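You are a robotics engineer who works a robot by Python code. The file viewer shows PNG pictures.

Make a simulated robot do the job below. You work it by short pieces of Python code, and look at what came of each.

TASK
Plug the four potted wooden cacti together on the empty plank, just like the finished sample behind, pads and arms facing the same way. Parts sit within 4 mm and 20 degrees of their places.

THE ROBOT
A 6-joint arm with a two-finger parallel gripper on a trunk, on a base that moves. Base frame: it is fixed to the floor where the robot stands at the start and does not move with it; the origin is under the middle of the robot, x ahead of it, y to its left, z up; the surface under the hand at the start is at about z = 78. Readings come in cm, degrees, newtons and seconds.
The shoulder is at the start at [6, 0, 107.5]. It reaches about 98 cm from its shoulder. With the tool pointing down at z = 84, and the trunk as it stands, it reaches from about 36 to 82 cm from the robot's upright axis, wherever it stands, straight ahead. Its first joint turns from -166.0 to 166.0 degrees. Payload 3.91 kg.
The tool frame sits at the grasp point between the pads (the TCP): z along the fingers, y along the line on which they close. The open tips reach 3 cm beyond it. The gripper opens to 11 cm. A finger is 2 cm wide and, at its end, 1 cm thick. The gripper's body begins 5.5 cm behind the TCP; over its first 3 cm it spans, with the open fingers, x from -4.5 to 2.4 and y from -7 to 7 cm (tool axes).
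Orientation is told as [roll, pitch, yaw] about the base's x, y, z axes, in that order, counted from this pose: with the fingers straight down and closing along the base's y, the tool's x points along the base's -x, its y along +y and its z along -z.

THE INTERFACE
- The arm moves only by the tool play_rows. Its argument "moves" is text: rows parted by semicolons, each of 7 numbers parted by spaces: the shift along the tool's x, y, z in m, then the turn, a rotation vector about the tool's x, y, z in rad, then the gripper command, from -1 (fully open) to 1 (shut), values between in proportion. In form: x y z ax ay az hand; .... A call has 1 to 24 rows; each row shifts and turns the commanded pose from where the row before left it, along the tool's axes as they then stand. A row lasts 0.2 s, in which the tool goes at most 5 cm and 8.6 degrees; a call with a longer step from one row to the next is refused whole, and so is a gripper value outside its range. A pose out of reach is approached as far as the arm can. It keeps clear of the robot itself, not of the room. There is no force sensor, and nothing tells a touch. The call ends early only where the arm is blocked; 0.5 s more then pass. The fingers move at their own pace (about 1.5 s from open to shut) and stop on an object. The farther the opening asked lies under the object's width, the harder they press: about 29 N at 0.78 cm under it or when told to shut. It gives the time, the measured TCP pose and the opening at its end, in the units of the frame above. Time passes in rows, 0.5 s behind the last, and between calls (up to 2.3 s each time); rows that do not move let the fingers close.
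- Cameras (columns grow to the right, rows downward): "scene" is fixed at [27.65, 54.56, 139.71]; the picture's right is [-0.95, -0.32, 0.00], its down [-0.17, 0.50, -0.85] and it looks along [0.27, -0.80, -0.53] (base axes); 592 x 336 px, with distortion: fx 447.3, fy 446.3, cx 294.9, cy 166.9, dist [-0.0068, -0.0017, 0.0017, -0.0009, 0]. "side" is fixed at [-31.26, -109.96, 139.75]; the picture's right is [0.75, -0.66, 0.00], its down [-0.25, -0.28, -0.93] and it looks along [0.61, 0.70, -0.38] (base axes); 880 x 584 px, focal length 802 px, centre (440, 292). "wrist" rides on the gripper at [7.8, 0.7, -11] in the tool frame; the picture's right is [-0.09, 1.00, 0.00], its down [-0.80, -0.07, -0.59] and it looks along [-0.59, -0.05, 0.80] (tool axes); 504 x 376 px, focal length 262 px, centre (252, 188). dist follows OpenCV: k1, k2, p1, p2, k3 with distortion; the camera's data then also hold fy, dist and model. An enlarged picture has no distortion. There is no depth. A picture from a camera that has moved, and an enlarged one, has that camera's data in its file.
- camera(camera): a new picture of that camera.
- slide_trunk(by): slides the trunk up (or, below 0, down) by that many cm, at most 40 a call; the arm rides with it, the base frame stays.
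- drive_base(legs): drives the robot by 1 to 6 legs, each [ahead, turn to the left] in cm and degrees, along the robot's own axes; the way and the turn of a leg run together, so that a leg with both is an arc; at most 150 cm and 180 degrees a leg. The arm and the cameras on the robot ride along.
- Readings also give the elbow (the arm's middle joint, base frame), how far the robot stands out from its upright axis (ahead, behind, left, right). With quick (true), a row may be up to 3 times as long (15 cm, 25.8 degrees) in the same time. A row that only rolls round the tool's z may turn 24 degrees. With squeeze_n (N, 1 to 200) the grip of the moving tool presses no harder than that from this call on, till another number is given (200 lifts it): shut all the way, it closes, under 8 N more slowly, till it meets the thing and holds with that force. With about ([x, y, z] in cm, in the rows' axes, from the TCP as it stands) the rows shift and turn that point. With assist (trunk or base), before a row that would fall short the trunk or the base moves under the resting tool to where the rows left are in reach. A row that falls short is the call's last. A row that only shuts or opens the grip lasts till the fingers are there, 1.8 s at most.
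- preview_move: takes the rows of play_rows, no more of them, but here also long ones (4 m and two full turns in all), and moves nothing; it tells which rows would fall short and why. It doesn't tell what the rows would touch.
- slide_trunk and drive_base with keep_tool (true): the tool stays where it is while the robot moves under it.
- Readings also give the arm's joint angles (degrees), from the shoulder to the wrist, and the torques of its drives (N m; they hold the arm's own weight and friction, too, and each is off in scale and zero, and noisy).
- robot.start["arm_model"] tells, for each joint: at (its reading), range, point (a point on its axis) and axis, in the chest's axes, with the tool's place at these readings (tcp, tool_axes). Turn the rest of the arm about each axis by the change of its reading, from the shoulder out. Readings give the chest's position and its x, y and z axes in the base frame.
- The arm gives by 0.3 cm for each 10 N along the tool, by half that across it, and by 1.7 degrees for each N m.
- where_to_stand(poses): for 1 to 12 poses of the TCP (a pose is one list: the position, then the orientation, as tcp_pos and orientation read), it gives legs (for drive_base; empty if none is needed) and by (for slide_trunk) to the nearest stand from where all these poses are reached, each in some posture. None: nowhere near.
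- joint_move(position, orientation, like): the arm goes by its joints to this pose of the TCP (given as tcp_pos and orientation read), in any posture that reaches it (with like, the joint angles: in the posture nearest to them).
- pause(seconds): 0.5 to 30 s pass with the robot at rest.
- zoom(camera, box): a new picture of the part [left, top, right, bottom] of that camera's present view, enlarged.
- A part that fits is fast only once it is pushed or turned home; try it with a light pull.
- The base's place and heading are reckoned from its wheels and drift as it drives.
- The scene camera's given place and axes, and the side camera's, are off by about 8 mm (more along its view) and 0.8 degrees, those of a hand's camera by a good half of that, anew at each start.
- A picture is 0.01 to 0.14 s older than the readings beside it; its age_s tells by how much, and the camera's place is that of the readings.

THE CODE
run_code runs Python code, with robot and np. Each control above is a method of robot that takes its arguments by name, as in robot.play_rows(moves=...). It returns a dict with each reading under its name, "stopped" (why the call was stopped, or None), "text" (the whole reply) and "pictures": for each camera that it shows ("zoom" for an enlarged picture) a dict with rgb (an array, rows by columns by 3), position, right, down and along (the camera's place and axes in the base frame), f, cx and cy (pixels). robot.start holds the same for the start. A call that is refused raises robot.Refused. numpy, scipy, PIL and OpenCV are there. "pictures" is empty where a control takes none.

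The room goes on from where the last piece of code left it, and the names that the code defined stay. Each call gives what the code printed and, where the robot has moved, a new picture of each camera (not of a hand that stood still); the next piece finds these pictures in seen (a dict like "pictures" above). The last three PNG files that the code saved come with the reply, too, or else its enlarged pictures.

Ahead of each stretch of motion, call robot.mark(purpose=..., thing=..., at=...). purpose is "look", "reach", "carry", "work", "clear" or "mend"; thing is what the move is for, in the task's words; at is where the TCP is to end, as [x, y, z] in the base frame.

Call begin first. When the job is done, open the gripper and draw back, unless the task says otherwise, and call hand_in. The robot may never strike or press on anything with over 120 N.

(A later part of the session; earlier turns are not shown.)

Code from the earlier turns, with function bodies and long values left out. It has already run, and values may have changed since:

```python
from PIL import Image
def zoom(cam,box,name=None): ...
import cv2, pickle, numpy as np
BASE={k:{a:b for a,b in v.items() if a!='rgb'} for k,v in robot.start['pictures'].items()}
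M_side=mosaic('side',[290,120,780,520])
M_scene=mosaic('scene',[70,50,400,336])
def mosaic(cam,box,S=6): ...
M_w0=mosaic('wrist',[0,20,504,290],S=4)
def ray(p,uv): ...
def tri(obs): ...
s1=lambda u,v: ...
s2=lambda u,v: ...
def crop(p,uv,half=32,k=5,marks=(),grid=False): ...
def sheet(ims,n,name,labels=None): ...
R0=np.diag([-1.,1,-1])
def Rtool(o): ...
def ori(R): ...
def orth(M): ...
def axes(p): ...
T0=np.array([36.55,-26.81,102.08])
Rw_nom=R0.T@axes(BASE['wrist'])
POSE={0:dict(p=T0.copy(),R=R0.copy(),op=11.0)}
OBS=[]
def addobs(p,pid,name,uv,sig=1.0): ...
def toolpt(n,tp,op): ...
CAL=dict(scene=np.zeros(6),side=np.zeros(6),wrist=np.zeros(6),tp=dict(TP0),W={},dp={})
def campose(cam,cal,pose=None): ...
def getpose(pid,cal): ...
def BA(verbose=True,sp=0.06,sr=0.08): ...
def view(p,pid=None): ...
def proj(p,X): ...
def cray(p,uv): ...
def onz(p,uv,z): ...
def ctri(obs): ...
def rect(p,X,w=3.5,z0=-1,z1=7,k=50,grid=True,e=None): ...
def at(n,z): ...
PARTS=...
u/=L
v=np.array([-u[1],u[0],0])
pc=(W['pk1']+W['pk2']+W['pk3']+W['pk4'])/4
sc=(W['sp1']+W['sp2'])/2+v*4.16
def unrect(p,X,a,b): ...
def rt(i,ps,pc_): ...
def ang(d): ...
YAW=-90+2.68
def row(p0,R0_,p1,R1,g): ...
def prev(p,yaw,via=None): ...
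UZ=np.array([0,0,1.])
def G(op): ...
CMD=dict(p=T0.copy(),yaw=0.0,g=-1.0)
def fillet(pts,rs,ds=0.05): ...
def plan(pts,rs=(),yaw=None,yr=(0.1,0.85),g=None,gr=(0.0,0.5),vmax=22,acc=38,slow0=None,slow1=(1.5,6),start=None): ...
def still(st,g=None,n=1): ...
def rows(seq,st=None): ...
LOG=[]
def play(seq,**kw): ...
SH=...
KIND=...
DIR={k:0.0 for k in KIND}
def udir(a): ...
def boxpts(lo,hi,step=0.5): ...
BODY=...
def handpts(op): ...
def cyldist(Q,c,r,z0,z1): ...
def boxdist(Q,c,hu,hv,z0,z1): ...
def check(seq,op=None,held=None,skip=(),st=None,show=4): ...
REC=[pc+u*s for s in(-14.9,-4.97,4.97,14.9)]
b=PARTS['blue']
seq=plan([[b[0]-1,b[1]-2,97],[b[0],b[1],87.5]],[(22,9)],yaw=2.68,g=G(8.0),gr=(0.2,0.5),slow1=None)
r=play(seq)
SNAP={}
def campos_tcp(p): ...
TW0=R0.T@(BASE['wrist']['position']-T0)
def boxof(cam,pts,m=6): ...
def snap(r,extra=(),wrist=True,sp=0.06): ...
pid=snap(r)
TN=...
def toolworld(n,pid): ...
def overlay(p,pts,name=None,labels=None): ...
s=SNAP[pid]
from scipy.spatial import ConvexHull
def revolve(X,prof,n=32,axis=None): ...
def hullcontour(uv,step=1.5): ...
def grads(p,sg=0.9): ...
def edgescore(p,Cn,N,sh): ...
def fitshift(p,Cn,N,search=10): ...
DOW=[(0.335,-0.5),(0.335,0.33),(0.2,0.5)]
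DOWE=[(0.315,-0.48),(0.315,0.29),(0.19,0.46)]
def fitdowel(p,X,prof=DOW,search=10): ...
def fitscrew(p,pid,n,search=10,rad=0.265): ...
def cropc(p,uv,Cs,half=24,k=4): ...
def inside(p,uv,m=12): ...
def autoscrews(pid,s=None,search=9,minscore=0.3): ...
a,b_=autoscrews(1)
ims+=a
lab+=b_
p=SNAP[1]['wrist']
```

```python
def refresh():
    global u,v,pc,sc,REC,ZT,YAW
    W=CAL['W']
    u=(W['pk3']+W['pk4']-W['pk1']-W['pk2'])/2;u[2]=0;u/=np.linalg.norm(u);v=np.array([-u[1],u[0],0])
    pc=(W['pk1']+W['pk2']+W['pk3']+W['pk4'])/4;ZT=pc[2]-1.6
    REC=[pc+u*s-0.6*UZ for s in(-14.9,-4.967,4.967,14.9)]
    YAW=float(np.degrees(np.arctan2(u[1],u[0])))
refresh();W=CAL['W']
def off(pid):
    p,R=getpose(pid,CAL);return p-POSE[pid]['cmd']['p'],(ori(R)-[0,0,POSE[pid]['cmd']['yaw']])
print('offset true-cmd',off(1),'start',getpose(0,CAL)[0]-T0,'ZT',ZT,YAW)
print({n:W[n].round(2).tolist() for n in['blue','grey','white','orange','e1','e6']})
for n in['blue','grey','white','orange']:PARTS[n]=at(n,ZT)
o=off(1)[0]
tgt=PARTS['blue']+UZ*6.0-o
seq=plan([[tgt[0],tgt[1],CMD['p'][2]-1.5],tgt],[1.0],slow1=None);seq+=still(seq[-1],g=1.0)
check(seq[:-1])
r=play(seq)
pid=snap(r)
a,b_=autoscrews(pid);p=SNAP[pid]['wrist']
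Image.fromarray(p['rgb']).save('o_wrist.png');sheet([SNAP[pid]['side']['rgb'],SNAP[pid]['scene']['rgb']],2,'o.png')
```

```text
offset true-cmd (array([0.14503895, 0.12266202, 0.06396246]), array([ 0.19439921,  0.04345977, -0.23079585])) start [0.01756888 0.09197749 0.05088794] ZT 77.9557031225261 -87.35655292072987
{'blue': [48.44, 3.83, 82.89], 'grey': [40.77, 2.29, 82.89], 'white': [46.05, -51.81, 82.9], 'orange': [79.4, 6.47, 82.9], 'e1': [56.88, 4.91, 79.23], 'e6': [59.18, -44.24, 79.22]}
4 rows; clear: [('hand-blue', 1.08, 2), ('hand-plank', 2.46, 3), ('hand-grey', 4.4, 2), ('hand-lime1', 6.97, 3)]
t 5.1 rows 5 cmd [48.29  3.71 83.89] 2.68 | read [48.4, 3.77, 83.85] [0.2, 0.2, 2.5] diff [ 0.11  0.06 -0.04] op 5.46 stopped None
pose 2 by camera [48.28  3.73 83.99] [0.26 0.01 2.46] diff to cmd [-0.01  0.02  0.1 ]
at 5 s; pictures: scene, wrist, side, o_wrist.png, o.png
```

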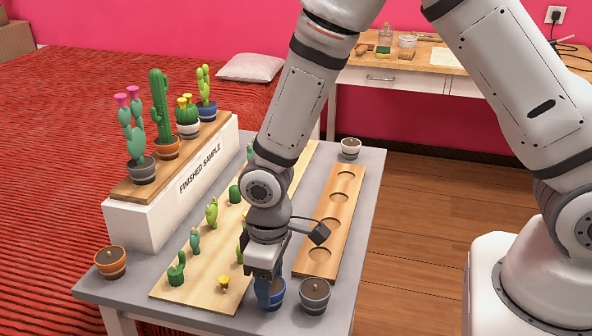

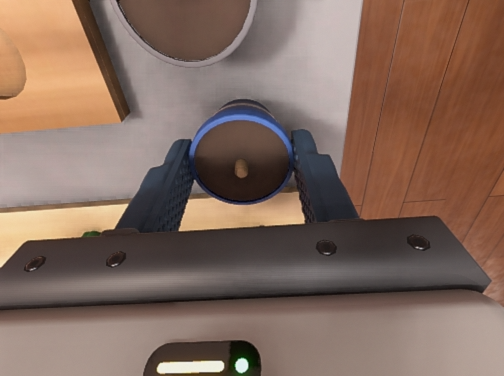

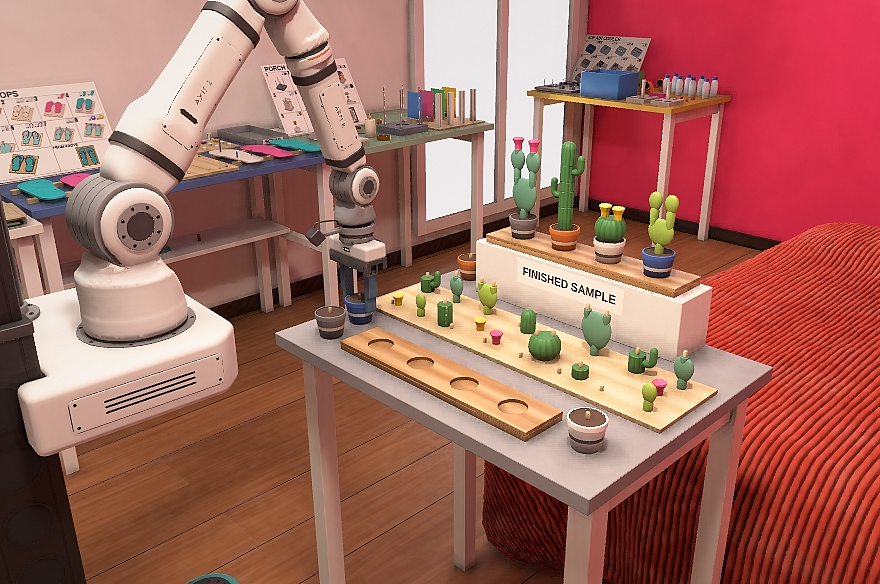

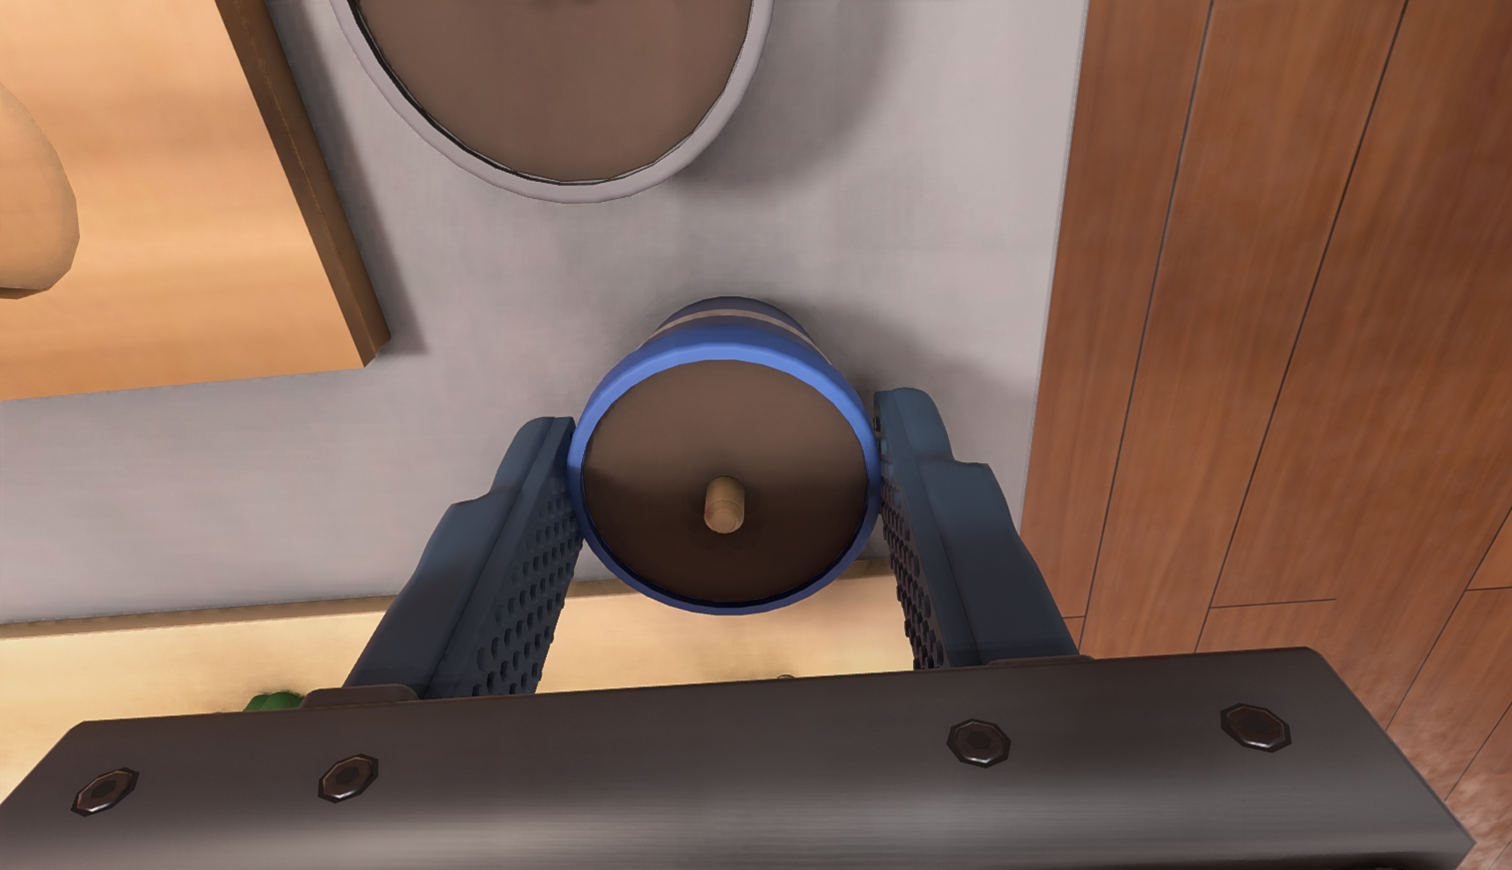

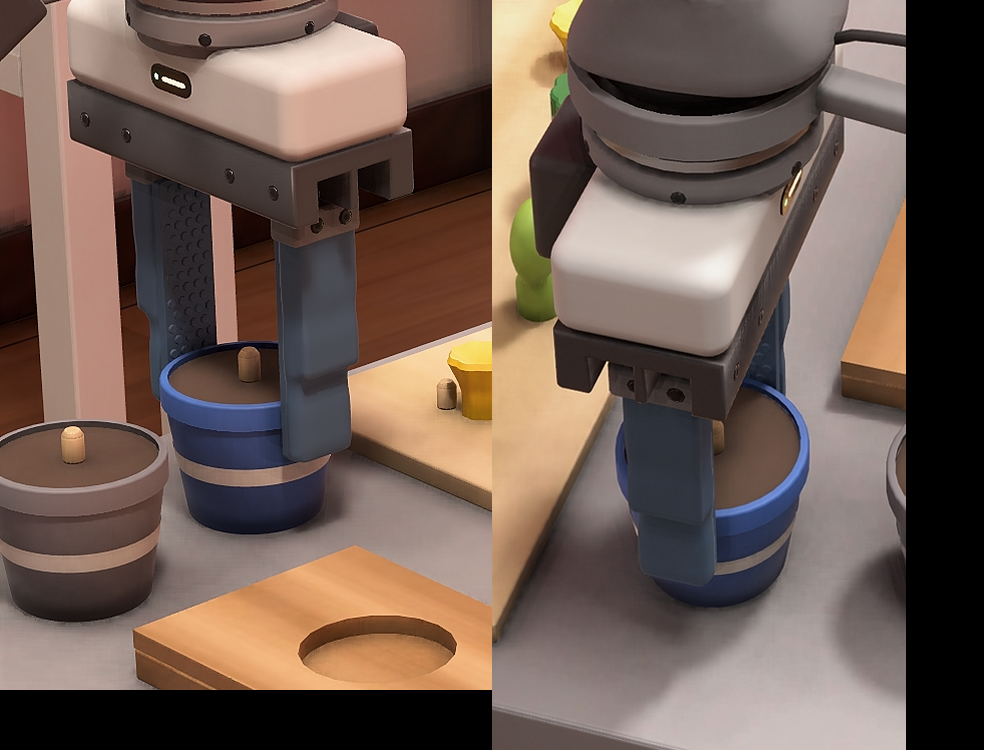

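```python
OFF=np.array([0.05,0.05,0.04])
HELD=dict(n='blue',off=np.array([0,0,-6.0]),yaw=CMD['yaw'],dir=0)
tg=REC[3]-HELD['off']-OFF
hov=tg+UZ*1.0
seq=plan([CMD['p']+UZ*7,hov+UZ*4.5,hov],[(5,12),(12,3.8)],slow0=(0.8,6))
check(seq,op=5.5,held=HELD)
robot.mark(purpose='carry',thing='blue pot',at=tg.round(2).tolist())
r=play(seq)
pid=snap(r,extra=[REC[3]+[4,4,0],REC[3]+[-4,-4,0]])
Image.fromarray(SNAP[pid]['wrist']['rgb']).save('o_wrist.png');sheet([SNAP[pid]['side']['rgb'],SNAP[pid]['scene']['rgb']],2,'o.png')
```

```text
16 rows; clear: [('part-plank', 0.3, 15), ('part-grey', 1.8, 2), ('hand-plank', 3.3, 15), ('hand-grey', 3.99, 0)]
t 8.8 rows 16 cmd [ 44.37 -39.37  85.92] 2.68 | read [44.37, -39.32, 85.97] [0.0, 0.0, 2.5] diff [-0.    0.05  0.05] op 5.46 stopped None
pose 3 by camera [ 44.24 -39.4   86.05] [ 0.04 -0.    2.48] diff to cmd [-0.13 -0.03  0.13]
at 9 s; pictures: scene, wrist, side, o_wrist.png, o.png
```

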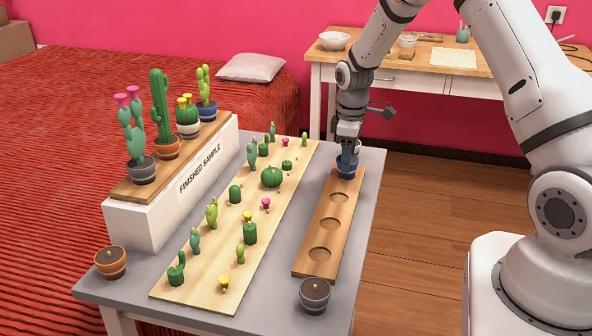

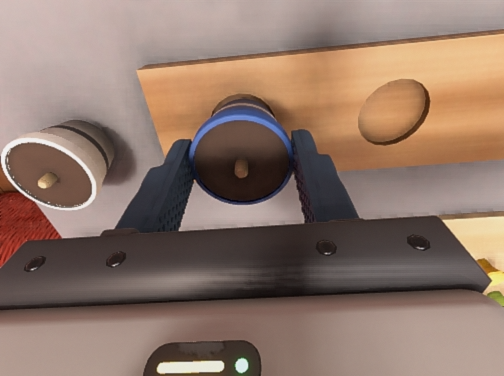

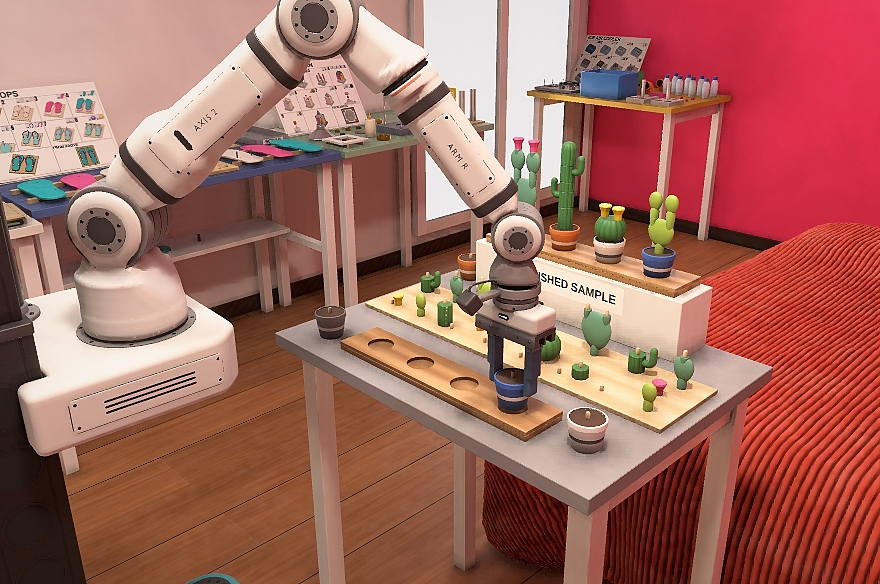

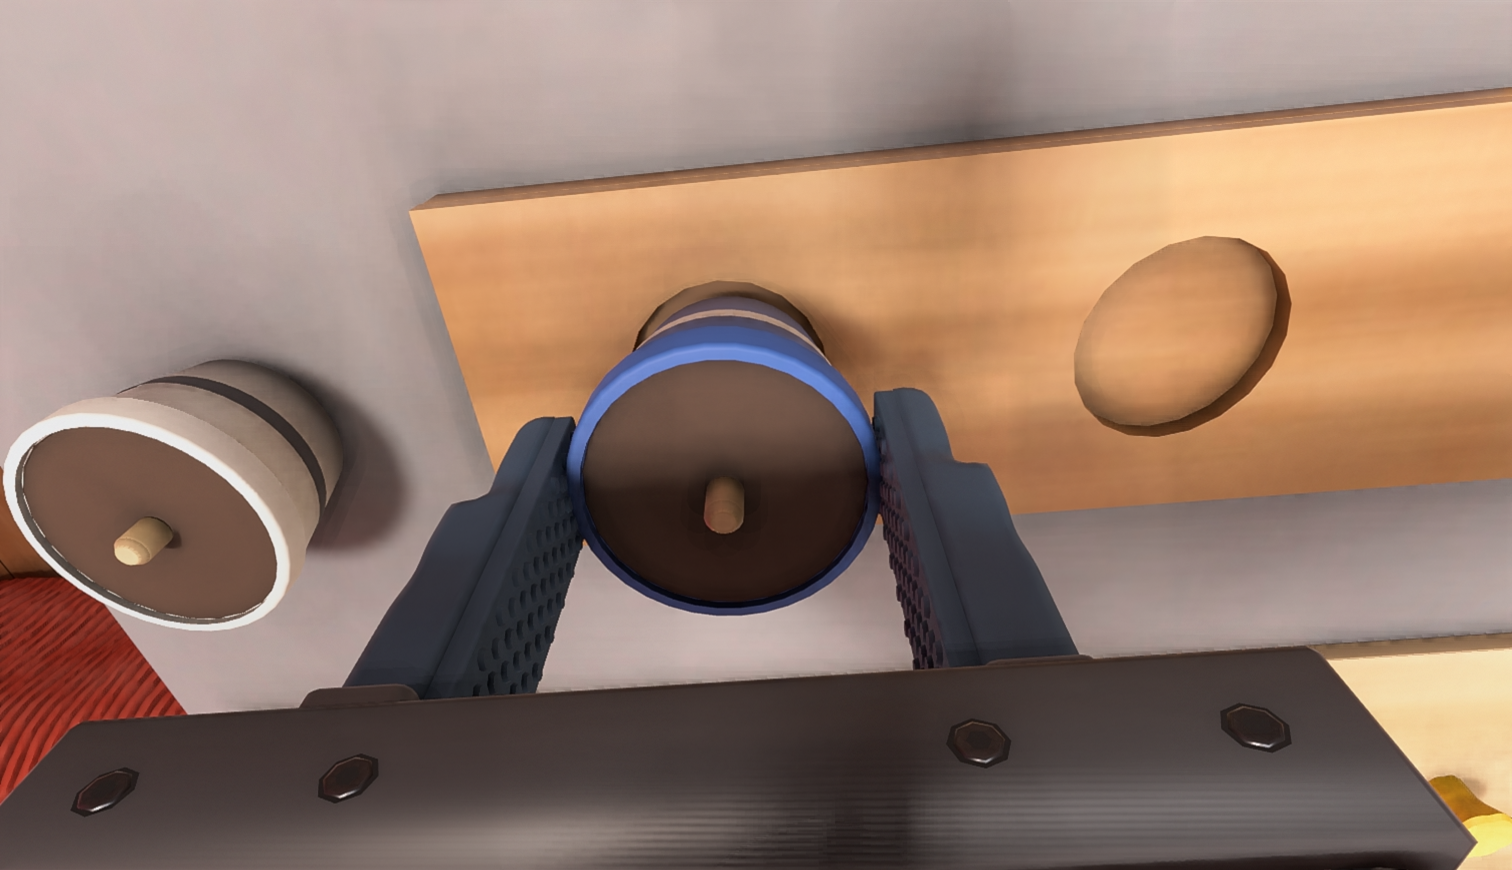

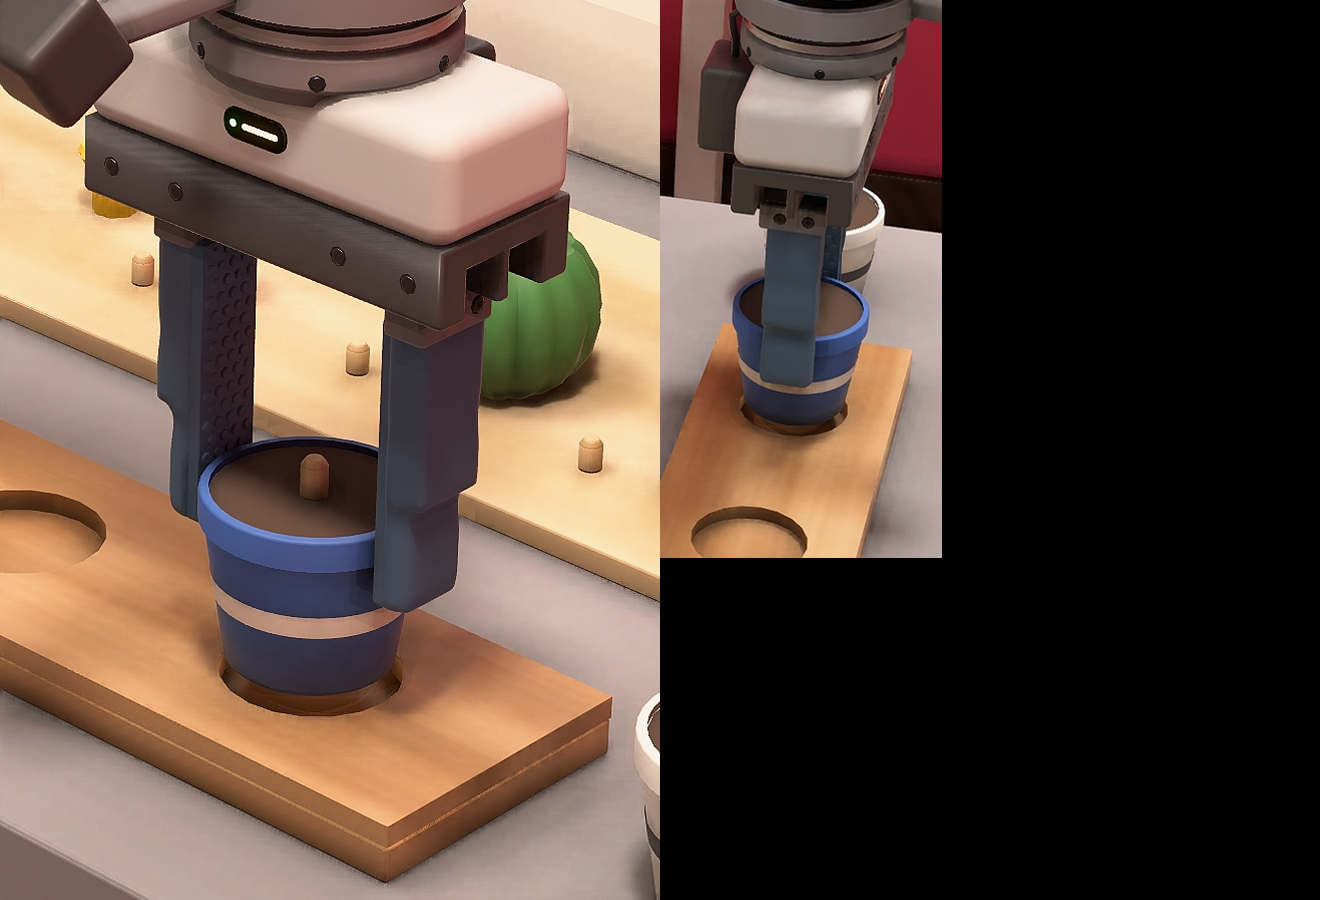

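```python
def circ(p,X,r,z,front=None,n=60):
    a=np.linspace(0,2*np.pi,n,endpoint=False);P=X+np.stack([r*np.cos(a),r*np.sin(a),np.full(n,z)],1);uv=proj(p,P)
    T=np.roll(uv,-1,0)-np.roll(uv,1,0);N=np.stack([T[:,1],-T[:,0]],1);N/=np.linalg.norm(N,axis=1)[:,None]
    if front is not None:
        t,_=view(p);d=t-X;d[2]=0;d/=np.linalg.norm(d);m=(np.cos(a)*d[0]+np.sin(a)*d[1])>front;uv=uv[m];N=N[m]
    return uv,N
def hullof(p,P,step=2.5): return hullcontour(proj(p,P),step)
def cat(L): return np.vstack([a for a,b in L]),np.vstack([b for a,b in L])
def jac(p,X): return np.stack([(proj(p,X+e*0.05)-proj(p,X-e*0.05))/0.1 for e in np.eye(3)],1)
def fit3d(views,X0,model,rng=0.35,fixz=False,show=None,half=3.2,zc=0.0,wts=None,quiet=False):
    X=np.array(X0,float)
    for it,(rg,st) in enumerate(((rng,rng/7),(0.06,0.012))):
        g=np.arange(-rg,rg+1e-6,st);D=np.stack(np.meshgrid(g,g,[0.] if fixz else g),-1).reshape(-1,3);tot=np.zeros(len(D))
        for i,p in enumerate(views):
            Cn,N=model(p,X);J=jac(p,X+zc*UZ);k=max(1,len(Cn)//160)
            tot+=edgescore(p,Cn[::k],N[::k],D@J.T)*(wts[i] if wts else 1)
        X=X+D[tot.argmax()]
    info=[]
    for p in views:
        Cn,N=model(p,X);sh,s=fitshift(p,Cn,N,3);k=np.linalg.norm(jac(p,X),axis=1).max();info.append('%s s%.2f d%s'%(p['cam'],s,(sh/k*10).round(1)))
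        if show is not None:
            c_=proj(p,X+zc*UZ);h=half*k;show.append(cropc(p,c_,[Cn],h,200/h))
    if not quiet: print('  fit',X.round(3),'| mm',*info)
    return X
def m_pot(p,X): return cat([hullof(p,revolve(X,[(2.1,0),(2.76,3.72),(2.78,4.5),(2.7,4.6)])),hullof(p,revolve(X+4.92*UZ,DOW),1.0)])
def m_dowel(p,X): return hullof(p,revolve(X,DOW),1.0)
def m_rec(p,X): return circ(p,X,2.25,0,n=100)
def update(pid,names=(),corners={},ba=True,search=8):
    a,b_=autoscrews(pid,minscore=0.33);p=SNAP[pid]['wrist']
    for n in names:
        if not inside(p,proj(p,CAL['W'][n]),15): continue
        uv,sc_,Cn=fitdowel(p,CAL['W'][n],DOWE if n[0]=='e' else DOW,search+6)
        if sc_>0.4: addobs(p,pid,n,uv,0.8)
        a.append(cropc(p,uv,[Cn],27,3));b_.append('%s %.2f'%(n,sc_))
    for n,uv in corners.items(): addobs(p,pid,n,uv,1.2)
    sheet(a,10,'d.png',b_)
    if ba: BA(sp=0.08,sr=0.1);refresh();print('off',*[x.round(2) for x in off(pid)])
OBS[:]=[o for o in OBS if not(o[1]==2 and o[2][:3]=='T:f')]
addobs(SNAP[2]['wrist'],2,'pk1',(364,367),1.2)
update(3,['white'],{'pk4':(409,210)})
sh_=[]
print('recesses')
RM=[fit3d([M_side,M_scene,M_w0],r_+0.6*UZ,m_rec,0.2,fixz=True,show=sh_ if i==3 else None) for i,r_ in enumerate(REC)];print([(a-b_-0.6*UZ).round(2) for a,b_ in zip(RM,REC)])
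s=SNAP[3];V=[s['side'],s['scene'],s['wrist']]
Xp=fit3d(V,getpose(3,CAL)[0]-6*UZ,m_pot,show=sh_,half=4.2,zc=2.5);print('pot - recess',(Xp-REC[3]).round(2),'in hand',(Xp-getpose(3,CAL)[0]).round(2))
sheet(sh_,3,'o.png')
```

```text
rms 0.49 n 119
scene [-0.2   0.54  0.44  0.67  0.51 -0.13] [0.11 0.15 0.13 0.03 0.07 0.06]
side [-0.32  0.12 -0.55  0.23  0.1   0.51] [0.22 0.19 0.13 0.03 0.08 0.04]
wrist [-0.64  0.55  0.56 -0.04 -0.28  0.03] [0.02 0.02 0.05 0.09 0.08 0.07]
{'sx': np.float64(2.31), 'sy1': np.float64(2.52), 'sy2': np.float64(4.58), 'sz': np.float64(-6.39), 'fx': np.float64(0.55), 'fy': np.float64(1.62), 'fz': np.float64(-4.84), 'bx': np.float64(2.26), 'by': np.float64(5.48), 'bz': np.float64(-5.48)}
  big ('scene', 0, 'pd2') [0.6 2.4]
  big ('scene', 0, 'white') [-0.3  2.4]
  big ('scene', 0, 'ballL') [0.5 2.4]
off [-0.04  0.    0.04] [ 0.01 -0.04 -0.18]
recesses
  fit [43.014 -9.527 79.577] | mm side s0.69 d[-0.1 -0.2] scene s0.69 d[-0.  -0.1] wrist s0.71 d[0. 0.]
  fit [ 43.474 -19.495  79.577] | mm side s0.74 d[-0.1 -0.2] scene s0.72 d[ 0.  -0.1] wrist s0.75 d[ 0. -0.]
  fit [ 43.926 -29.459  79.577] | mm side s0.72 d[-0.  -0.1] scene s0.70 d[ 0.1 -0.2] wrist s0.78 d[-0.1  0. ]
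  fit [ 44.386 -39.427  79.577] | mm side s0.69 d[ 0. -0.] scene s0.67 d[ 0.1 -0.1] wrist s0.73 d[-0.1  0. ]
[array([ 0.  ,  0.07, -0.  ]), array([ 0.01,  0.03, -0.  ]), array([ 0.02, -0.01, -0.  ]), array([ 0.03, -0.06, -0.  ])]
  fit [ 44.378 -39.361  80.007] | mm side s0.41 d[-0.  0.] scene s0.37 d[ 0.1 -0.2] wrist s0.57 d[-0.   0.1]
pot - recess [0.02 0.01 1.03] in hand [ 0.05  0.   -5.95]
at 9 s; pictures: d.png, o.png
```

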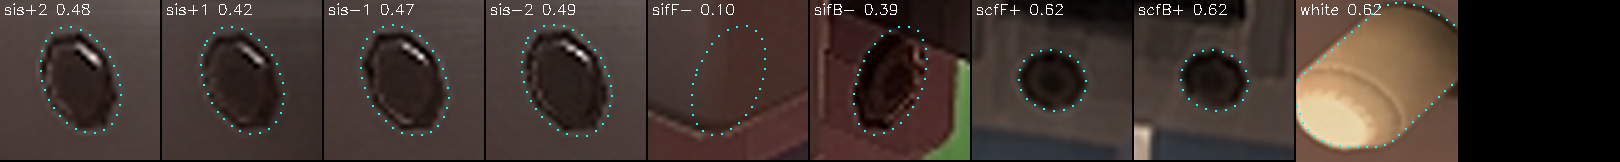

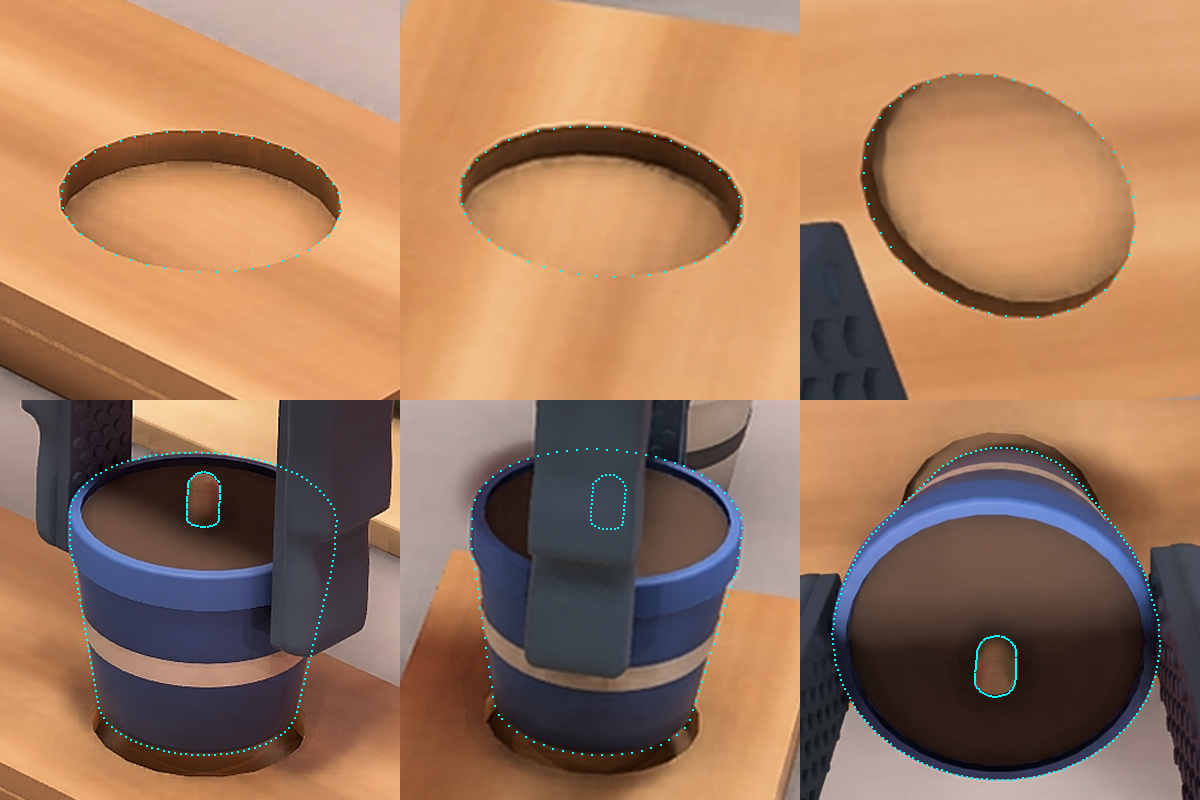

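```python
def refresh():
    global u,v,pc,REC,ZT,YAW
    W=CAL['W']
    u=(W['pk3']+W['pk4']-W['pk1']-W['pk2'])/2;u[2]=0;u/=np.linalg.norm(u);v=np.array([-u[1],u[0],0])
    pc=(W['pk1']+W['pk2']+W['pk3']+W['pk4'])/4;ZT=pc[2]-1.6
    REC=[pc+u*s-0.6*UZ+v*0.015 for s in(-14.965,-4.988,4.988,14.965)]
    YAW=float(np.degrees(np.arctan2(u[1],u[0])))
refresh()
def steps(ds,st=None,g=None):
    st=st or CMD;return [dict(p=st['p']+np.asarray(d,float),yaw=st['yaw'],g=st['g'] if g is None else g) for d in ds]
d=REC[3]-Xp;dxy=d*[1,1,0]
seq=steps([dxy-0.25*UZ,dxy-0.7*UZ,dxy+(d[2]-0.05)*UZ,dxy+(d[2]-0.25)*UZ])
r=play(seq);print(r['joint torques'])
def quick(X,cams=('side','scene'),rad=4,h=6):
    pts=[X+np.array([a,b,c]) for a in(-rad,rad) for b in(-rad,rad) for c in(-1,h)]
    return [mosaic(c,boxof(c,pts,1)) for c in cams]
sh_=[];Xq=fit3d(quick(REC[3]),REC[3],m_pot,0.25,show=sh_,half=4.2,zc=2.5);print((Xq-REC[3]).round(2));sheet(sh_,3,'o.png')
```

```text
t 9.8 rows 4 cmd [ 44.37 -39.44  84.64] 2.68 | read [44.33, -39.37, 84.85] [0.1, 0.0, 2.5] diff [-0.04  0.07  0.21] op 5.46 stopped None
[0.69, -18.96, -0.05, -4.13, 0.0, -0.15, 0.02]
  fit [ 44.304 -39.41   79.013] | mm side s0.37 d[-0.  0.] scene s0.36 d[-0.1 -0.3]
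[-0.07  0.02  0.04]
at 10 s; pictures: scene, wrist, side, o.png
```

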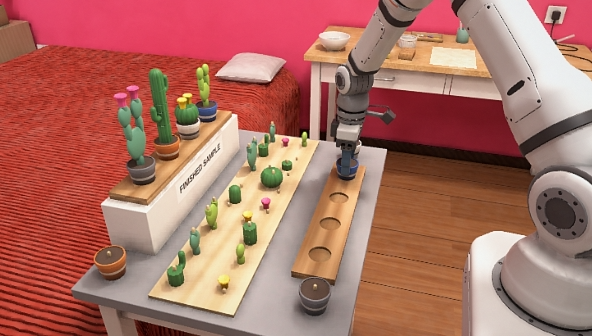

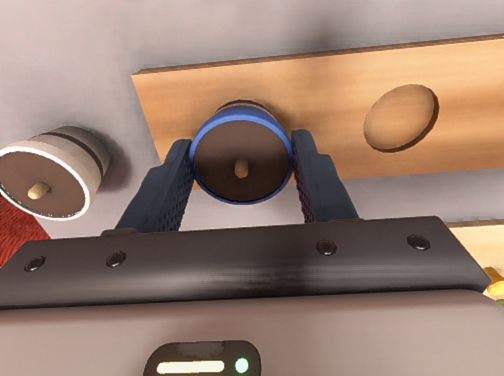

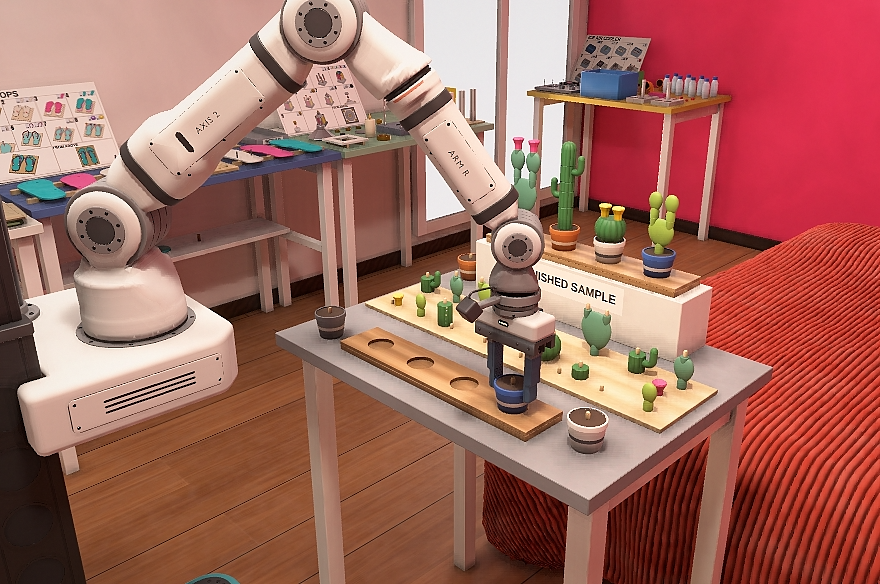

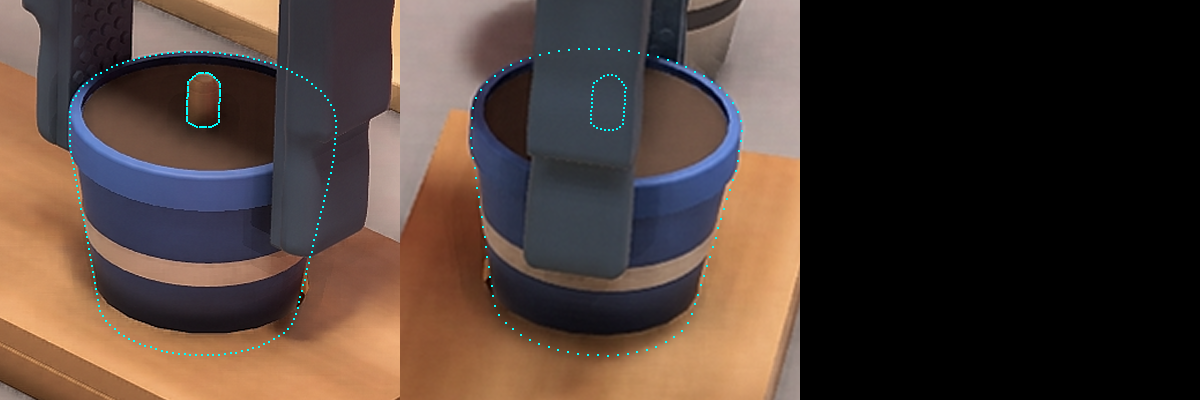

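```python
def forget(*ns):
    # a moved thing is no longer a calibration point for new pictures
    for n in ns: MOVED.add(n)
MOVED=set()
def release(op,lift=0.25):
    return [dict(p=CMD['p']+UZ*lift*0.8,yaw=CMD['yaw'],g=G(op)),dict(p=CMD['p']+UZ*lift,yaw=CMD['yaw'],g=G(op))]
PARTS['blue']=REC[3].copy();HELD=None;forget('blue')
for n in['grey','white','orange']:PARTS[n]=at(n,ZT)
robot.mark(purpose='clear',thing='blue pot',at=(CMD['p']+UZ*3).round(2).tolist())
OFF=np.array([-0.02,0.03,0.04])
tg=PARTS['white']+UZ*6.0-OFF
rel=still(CMD,g=G(7.5))
seq=plan([rel[-1]['p']+UZ*6.5,tg+UZ*7.5,tg],[(3.5,5),(5,4.5)],yaw=-45,yr=(0.15,0.8),start=rel[-1])
check(seq,st=rel[-1])
play(rel)
robot.mark(purpose='reach',thing='white pot',at=tg.round(2).tolist())
r=play(seq)
pid=snap(r);update(pid,['white'])
s=SNAP[pid];print('pot - hand',(at('white',ZT)+6*UZ-getpose(pid,CAL)[0]).round(2))
overlay(s['wrist'],list(CAL['W'].values()),'o_wrist.png',list(CAL['W']));
```

```text
12 rows; clear: [('hand-white', 0.94, 10), ('hand-blue', 0.95, 1), ('hand-plank', 2.29, 0), ('hand-lime2', 8.03, 11)]
t 10.6 rows 1 cmd [ 44.37 -39.44  84.64] 2.68 | read [44.44, -39.43, 84.58] [0.1, 0.0, 2.5] diff [ 0.07  0.01 -0.06] op 7.47 stopped None
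t 13.4 rows 12 cmd [ 46.07 -51.84  83.94] -45.0 | read [46.11, -51.79, 83.85] [0.1, 0.1, -45.0] diff [ 0.04  0.05 -0.09] op 7.47 stopped None
pose 4 by camera [ 46.02 -51.85  83.92] [ 1.200e-01 -1.000e-02 -4.508e+01] diff to cmd [-0.04 -0.01 -0.02]
rms 0.48 n 128
scene [-0.24  0.52  0.43  0.66  0.47 -0.15] [0.1  0.14 0.12 0.03 0.06 0.05]
side [-0.25  0.1  -0.59  0.24  0.07  0.48] [0.19 0.15 0.12 0.03 0.07 0.04]
wrist [-0.63  0.55  0.56 -0.04 -0.27 -0.  ] [0.02 0.02 0.05 0.08 0.08 0.06]
{'sx': np.float64(2.32), 'sy1': np.float64(2.52), 'sy2': np.float64(4.58), 'sz': np.float64(-6.39), 'fx': np.float64(0.55), 'fy': np.float64(1.62), 'fz': np.float64(-4.84), 'bx': np.float64(2.26), 'by': np.float64(5.48), 'bz': np.float64(-5.49)}
  big ('scene', 0, 'pd2') [0.6 2.3]
  big ('scene', 0, 'white') [-0.4  2.3]
  big ('scene', 0, 'ballL') [0.5 2.4]
off [-0.09  0.01  0.01] [ 0.06  0.04 -0.05]
pot - hand [0.07 0.02 0.02]
at 13 s; pictures: scene, wrist, side, d.png, o_wrist.png
```

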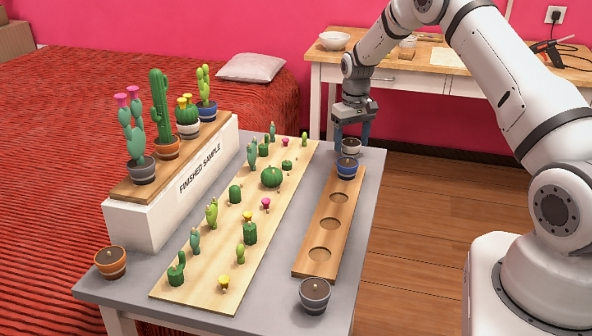

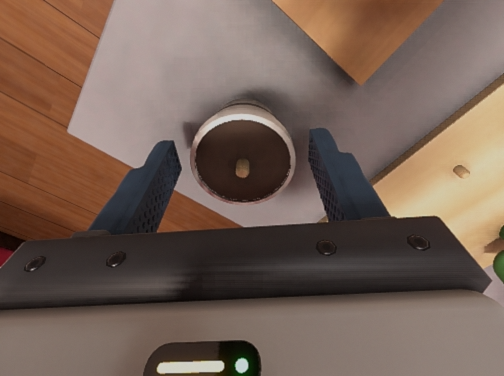

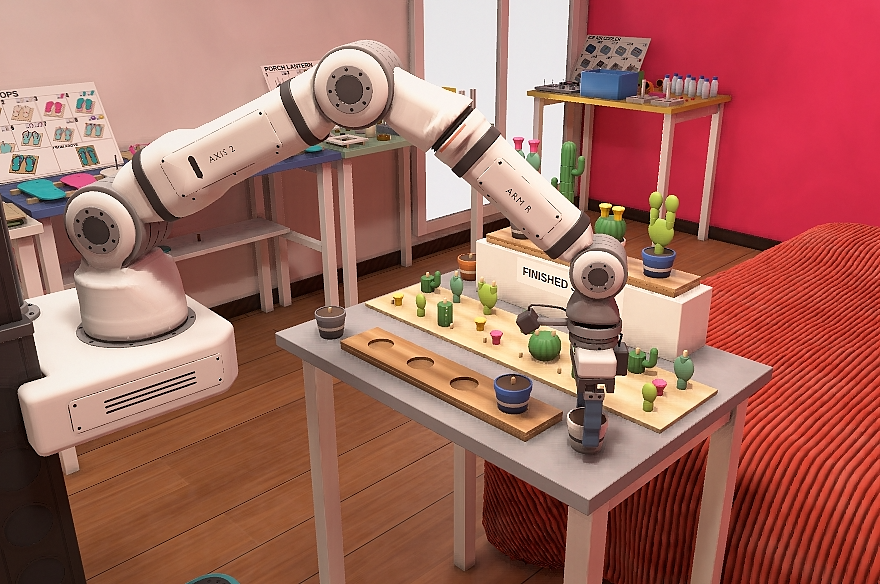

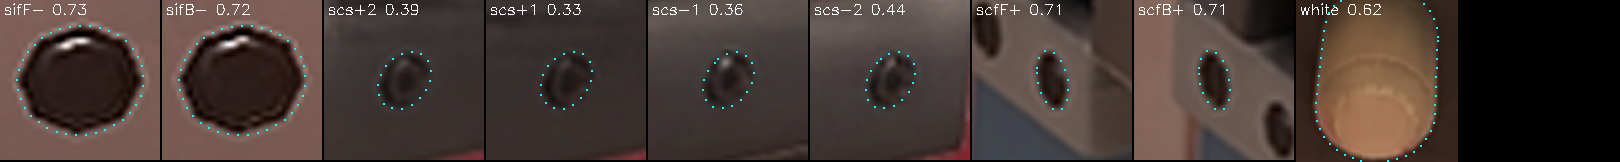

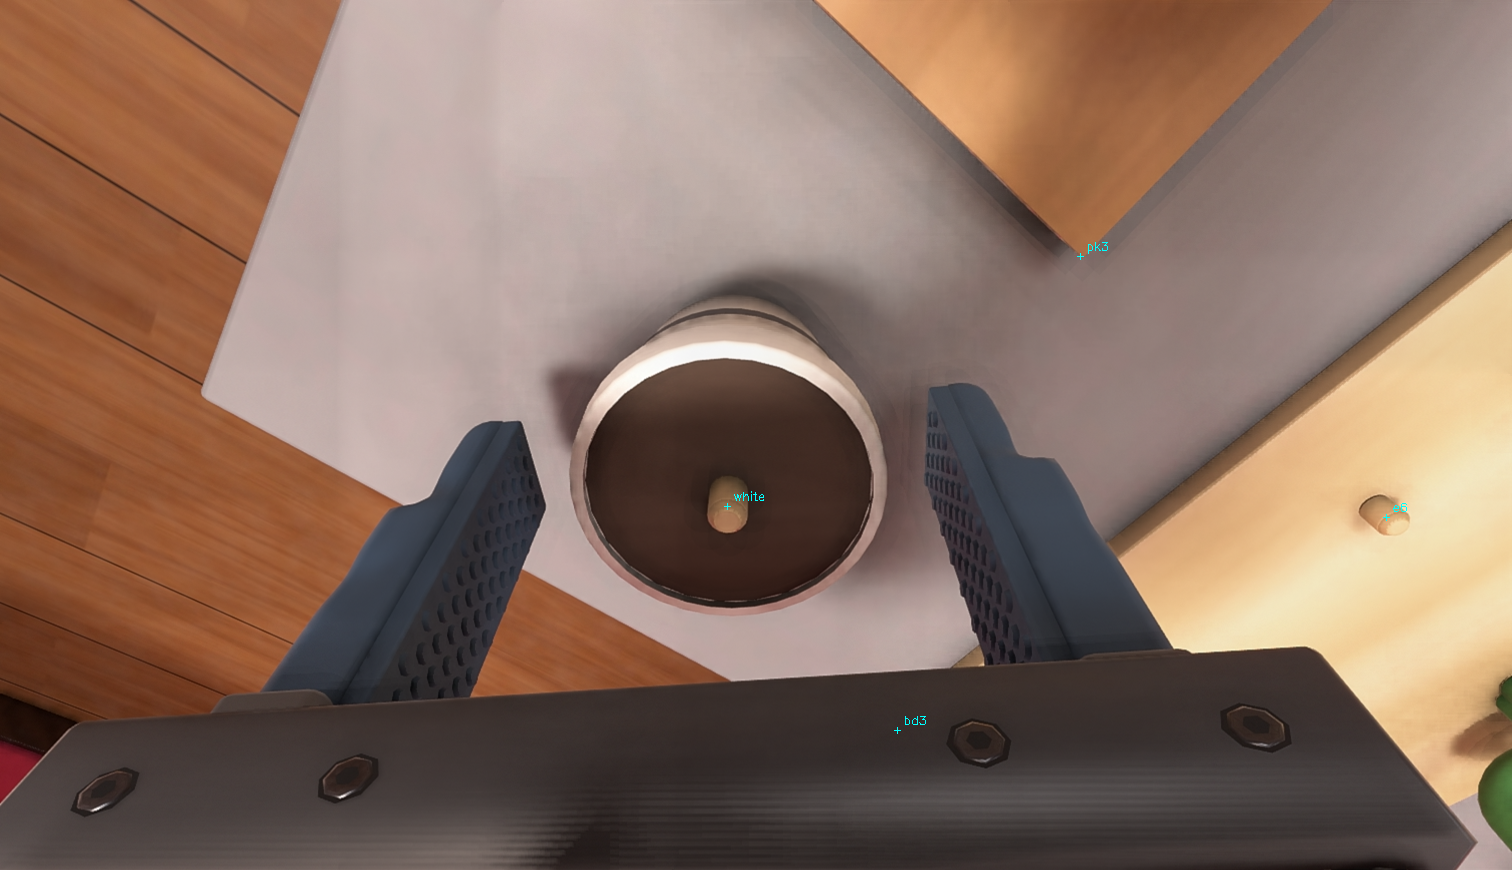

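```python
addobs(SNAP[4]['wrist'],4,'pk3',(1080,255),1.2);uv,s_,_=fitdowel(SNAP[4]['wrist'],CAL['W']['e6'],DOWE,6);addobs(SNAP[4]['wrist'],4,'e6',uv,0.8)
def grip(**kw):
    r=play(still(CMD,g=1.0),**kw);return r
def carry_plan(hov,top,yaw=None,up=1.2,down=2.0,rr=8,yr=(0.15,0.8),top2=None,**kw):
    a=CMD['p'].copy();a[2]=top;b=np.array([hov[0],hov[1],top2 or top])
    return plan([a,b,hov],[(top-CMD['p'][2]-up,rr),(rr,b[2]-hov[2]-down)],yaw=yaw,yr=yr,slow0=(1.0,6),**kw)
HELD=dict(n='white',off=np.array([0.03,0.0,-6.0]),yaw=CMD['yaw'],dir=0)
OFF=np.array([-0.08,0.02,0.02])
tg=REC[2]-HELD['off']-OFF;hov=tg+UZ*1.0
seq=carry_plan(hov,94,rr=6.5,down=1.5)
check(seq,op=5.5,held=HELD)
r=grip();forget('white')
robot.mark(purpose='carry',thing='white pot',at=tg.round(2).tolist())
r=play(seq)
pid=snap(r,extra=[REC[2]+[4,4,0],REC[2]+[-4,-4,0]])
def update(pid,names=(),corners={},ba=True,search=8,verbose=False):
    a,b_=autoscrews(pid,minscore=0.33);p=SNAP[pid]['wrist']
    if POSE[pid]['op']<6.5: OBS[:]=[o for o in OBS if not(o[1]==pid and o[2][:3]=='T:f')]
    for n in names:
        if n in MOVED or not inside(p,proj(p,CAL['W'][n]),15): continue
        uv,sc_,Cn=fitdowel(p,CAL['W'][n],DOWE if n[0]=='e' else DOW,search)
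        if sc_>0.42: addobs(p,pid,n,uv,0.8)
        a.append(cropc(p,uv,[Cn],27,3));b_.append('%s %.2f'%(n,sc_))
    for n,uv in corners.items(): addobs(p,pid,n,uv,1.2)
    if a: sheet(a,10,'w/d.png',b_)
    print(b_)
    if ba: BA(verbose,sp=0.08,sr=0.1);refresh();print('off',*[x.round(2) for x in off(pid)])
update(pid,['e3','e4','e5','e6'])
s=SNAP[pid];sh_=[]
Xp=fit3d([s['side'],s['scene'],s['wrist']],getpose(pid,CAL)[0]-6*UZ,m_pot,show=sh_,half=4.2,zc=2.5);print('pot - recess',(Xp-REC[2]).round(2),'in hand',(Xp-getpose(pid,CAL)[0]).round(2))
sheet(sh_,3,'o.png')
```

```text
13 rows; clear: [('part-plank', 0.32, 12), ('hand-plank', 3.32, 12), ('part-blue', 3.59, 7), ('hand-blue', 4.19, 12)]
t 14.6 rows 1 cmd [ 46.07 -51.84  83.94] -45.0 | read [46.1, -51.81, 83.88] [0.0, 0.2, -45.0] diff [ 0.03  0.03 -0.06] op 5.39 stopped None
t 17.6 rows 13 cmd [ 44.01 -29.48  85.94] -45.0 | read [44.14, -29.24, 85.97] [0.0, 0.2, -45.0] diff [0.13 0.24 0.03] op 7.47 stopped None
pose 5 by camera [ 43.88 -29.2   86.02] [  0.09   0.14 -45.09] diff to cmd [-0.13  0.28  0.08]
['sifF- 0.75', 'sifB- 0.75', 'scs+2 0.40', 'scs+1 0.39', 'scs-1 0.32', 'scs-2 0.26', 'scfF+ 0.71', 'scfB+ 0.71', 'e3 0.51', 'e4 0.32', 'e5 0.07']
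off [-0.    0.23  0.15] [ 0.06  0.1  -0.1 ]
  fit [ 43.905 -29.013  79.702] | mm side s0.06 d[-0.7 -0.2] scene s0.22 d[-0.3  0. ] wrist s0.09 d[-0.9  0.9]
pot - recess [-0.05  0.44  0.76] in hand [-0.1   0.24 -6.39]
at 18 s; pictures: scene, wrist, side, d.png, o.png
```

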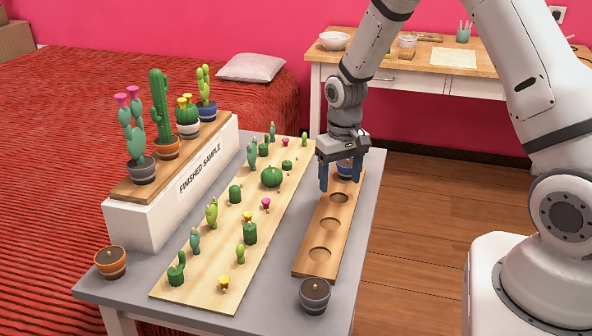

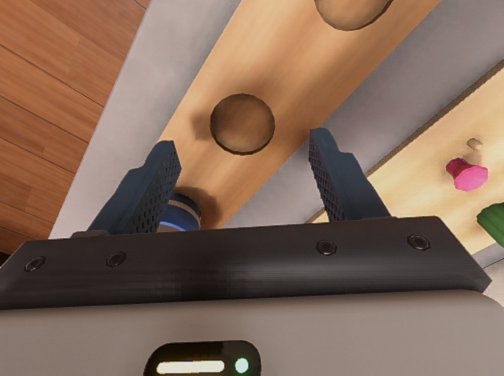

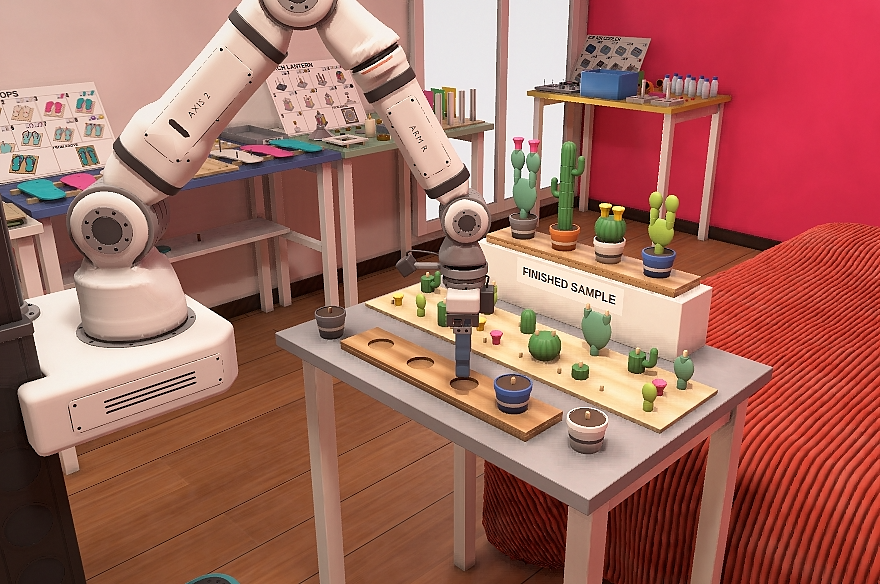

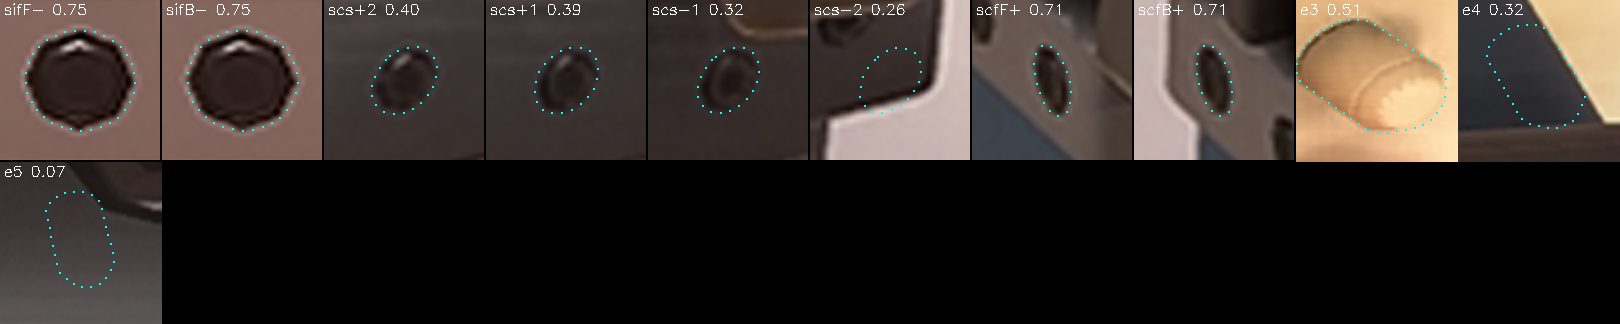

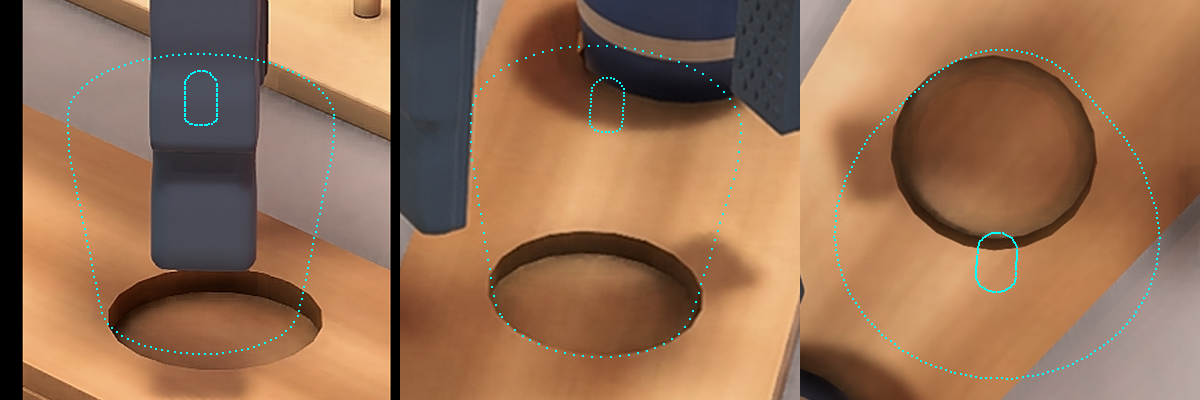

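```python
HELD=None;MOVED.discard('white')
def carry_plan(hov,top,yaw=None,up=1.2,down=2.2,rr=8,yr=(0.15,0.8),top2=None,**kw):
    st=dict(CMD,g=1.0)
    a=CMD['p'].copy();a[2]=top;b=np.array([hov[0],hov[1],top2 or top])
    kw.setdefault('slow1',(2.0,4.5))
    seq=plan([a,b,hov],[(top-CMD['p'][2]-up,rr),(rr,b[2]-hov[2]-down)],yaw=yaw,yr=yr,slow0=(1.0,6),start=st,g=1.0,**kw)
    assert all(q['g']==1.0 for q in seq);return seq
sh_=[];Xw=fit3d(quick(PARTS['white']),at('white',ZT),m_pot,0.3,show=sh_,half=4.2,zc=2.5);print('white moved',(Xw-at('white',ZT)).round(2))
Xb=fit3d(quick(REC[3]),REC[3],m_pot,0.3,show=sh_,half=4.2,zc=2.5);print('blue in recess',(Xb-REC[3]).round(2))
old=SNAP[5]['side'];new=quick(getpose(5,CAL)[0]+2*UZ,('side',),5,6)[0]
for n in('T:fF-','T:fB-'):
    a=fitscrew(old,5,n)[0];b_=fitscrew(new,5,n)[0];print((a-[old['cx'],old['cy']]-(b_-[new['cx'],new['cy']])).round(1))
sheet(sh_,4,'o.png')
```

```text
fit [ 46.333 -51.527  77.748] | mm side s0.55 d[-0. -0.] scene s0.10 d[-1.2  0.6]
white moved [ 0.29  0.29 -0.19]
  fit [ 44.356 -39.397  78.957] | mm side s0.48 d[ 0.  -0.3] scene s0.32 d[0.1 0. ]
blue in recess [-0.05  0.02  0.02]
[0.1 0. ]
[0. 0.]
at 18 s; pictures: o.png
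```

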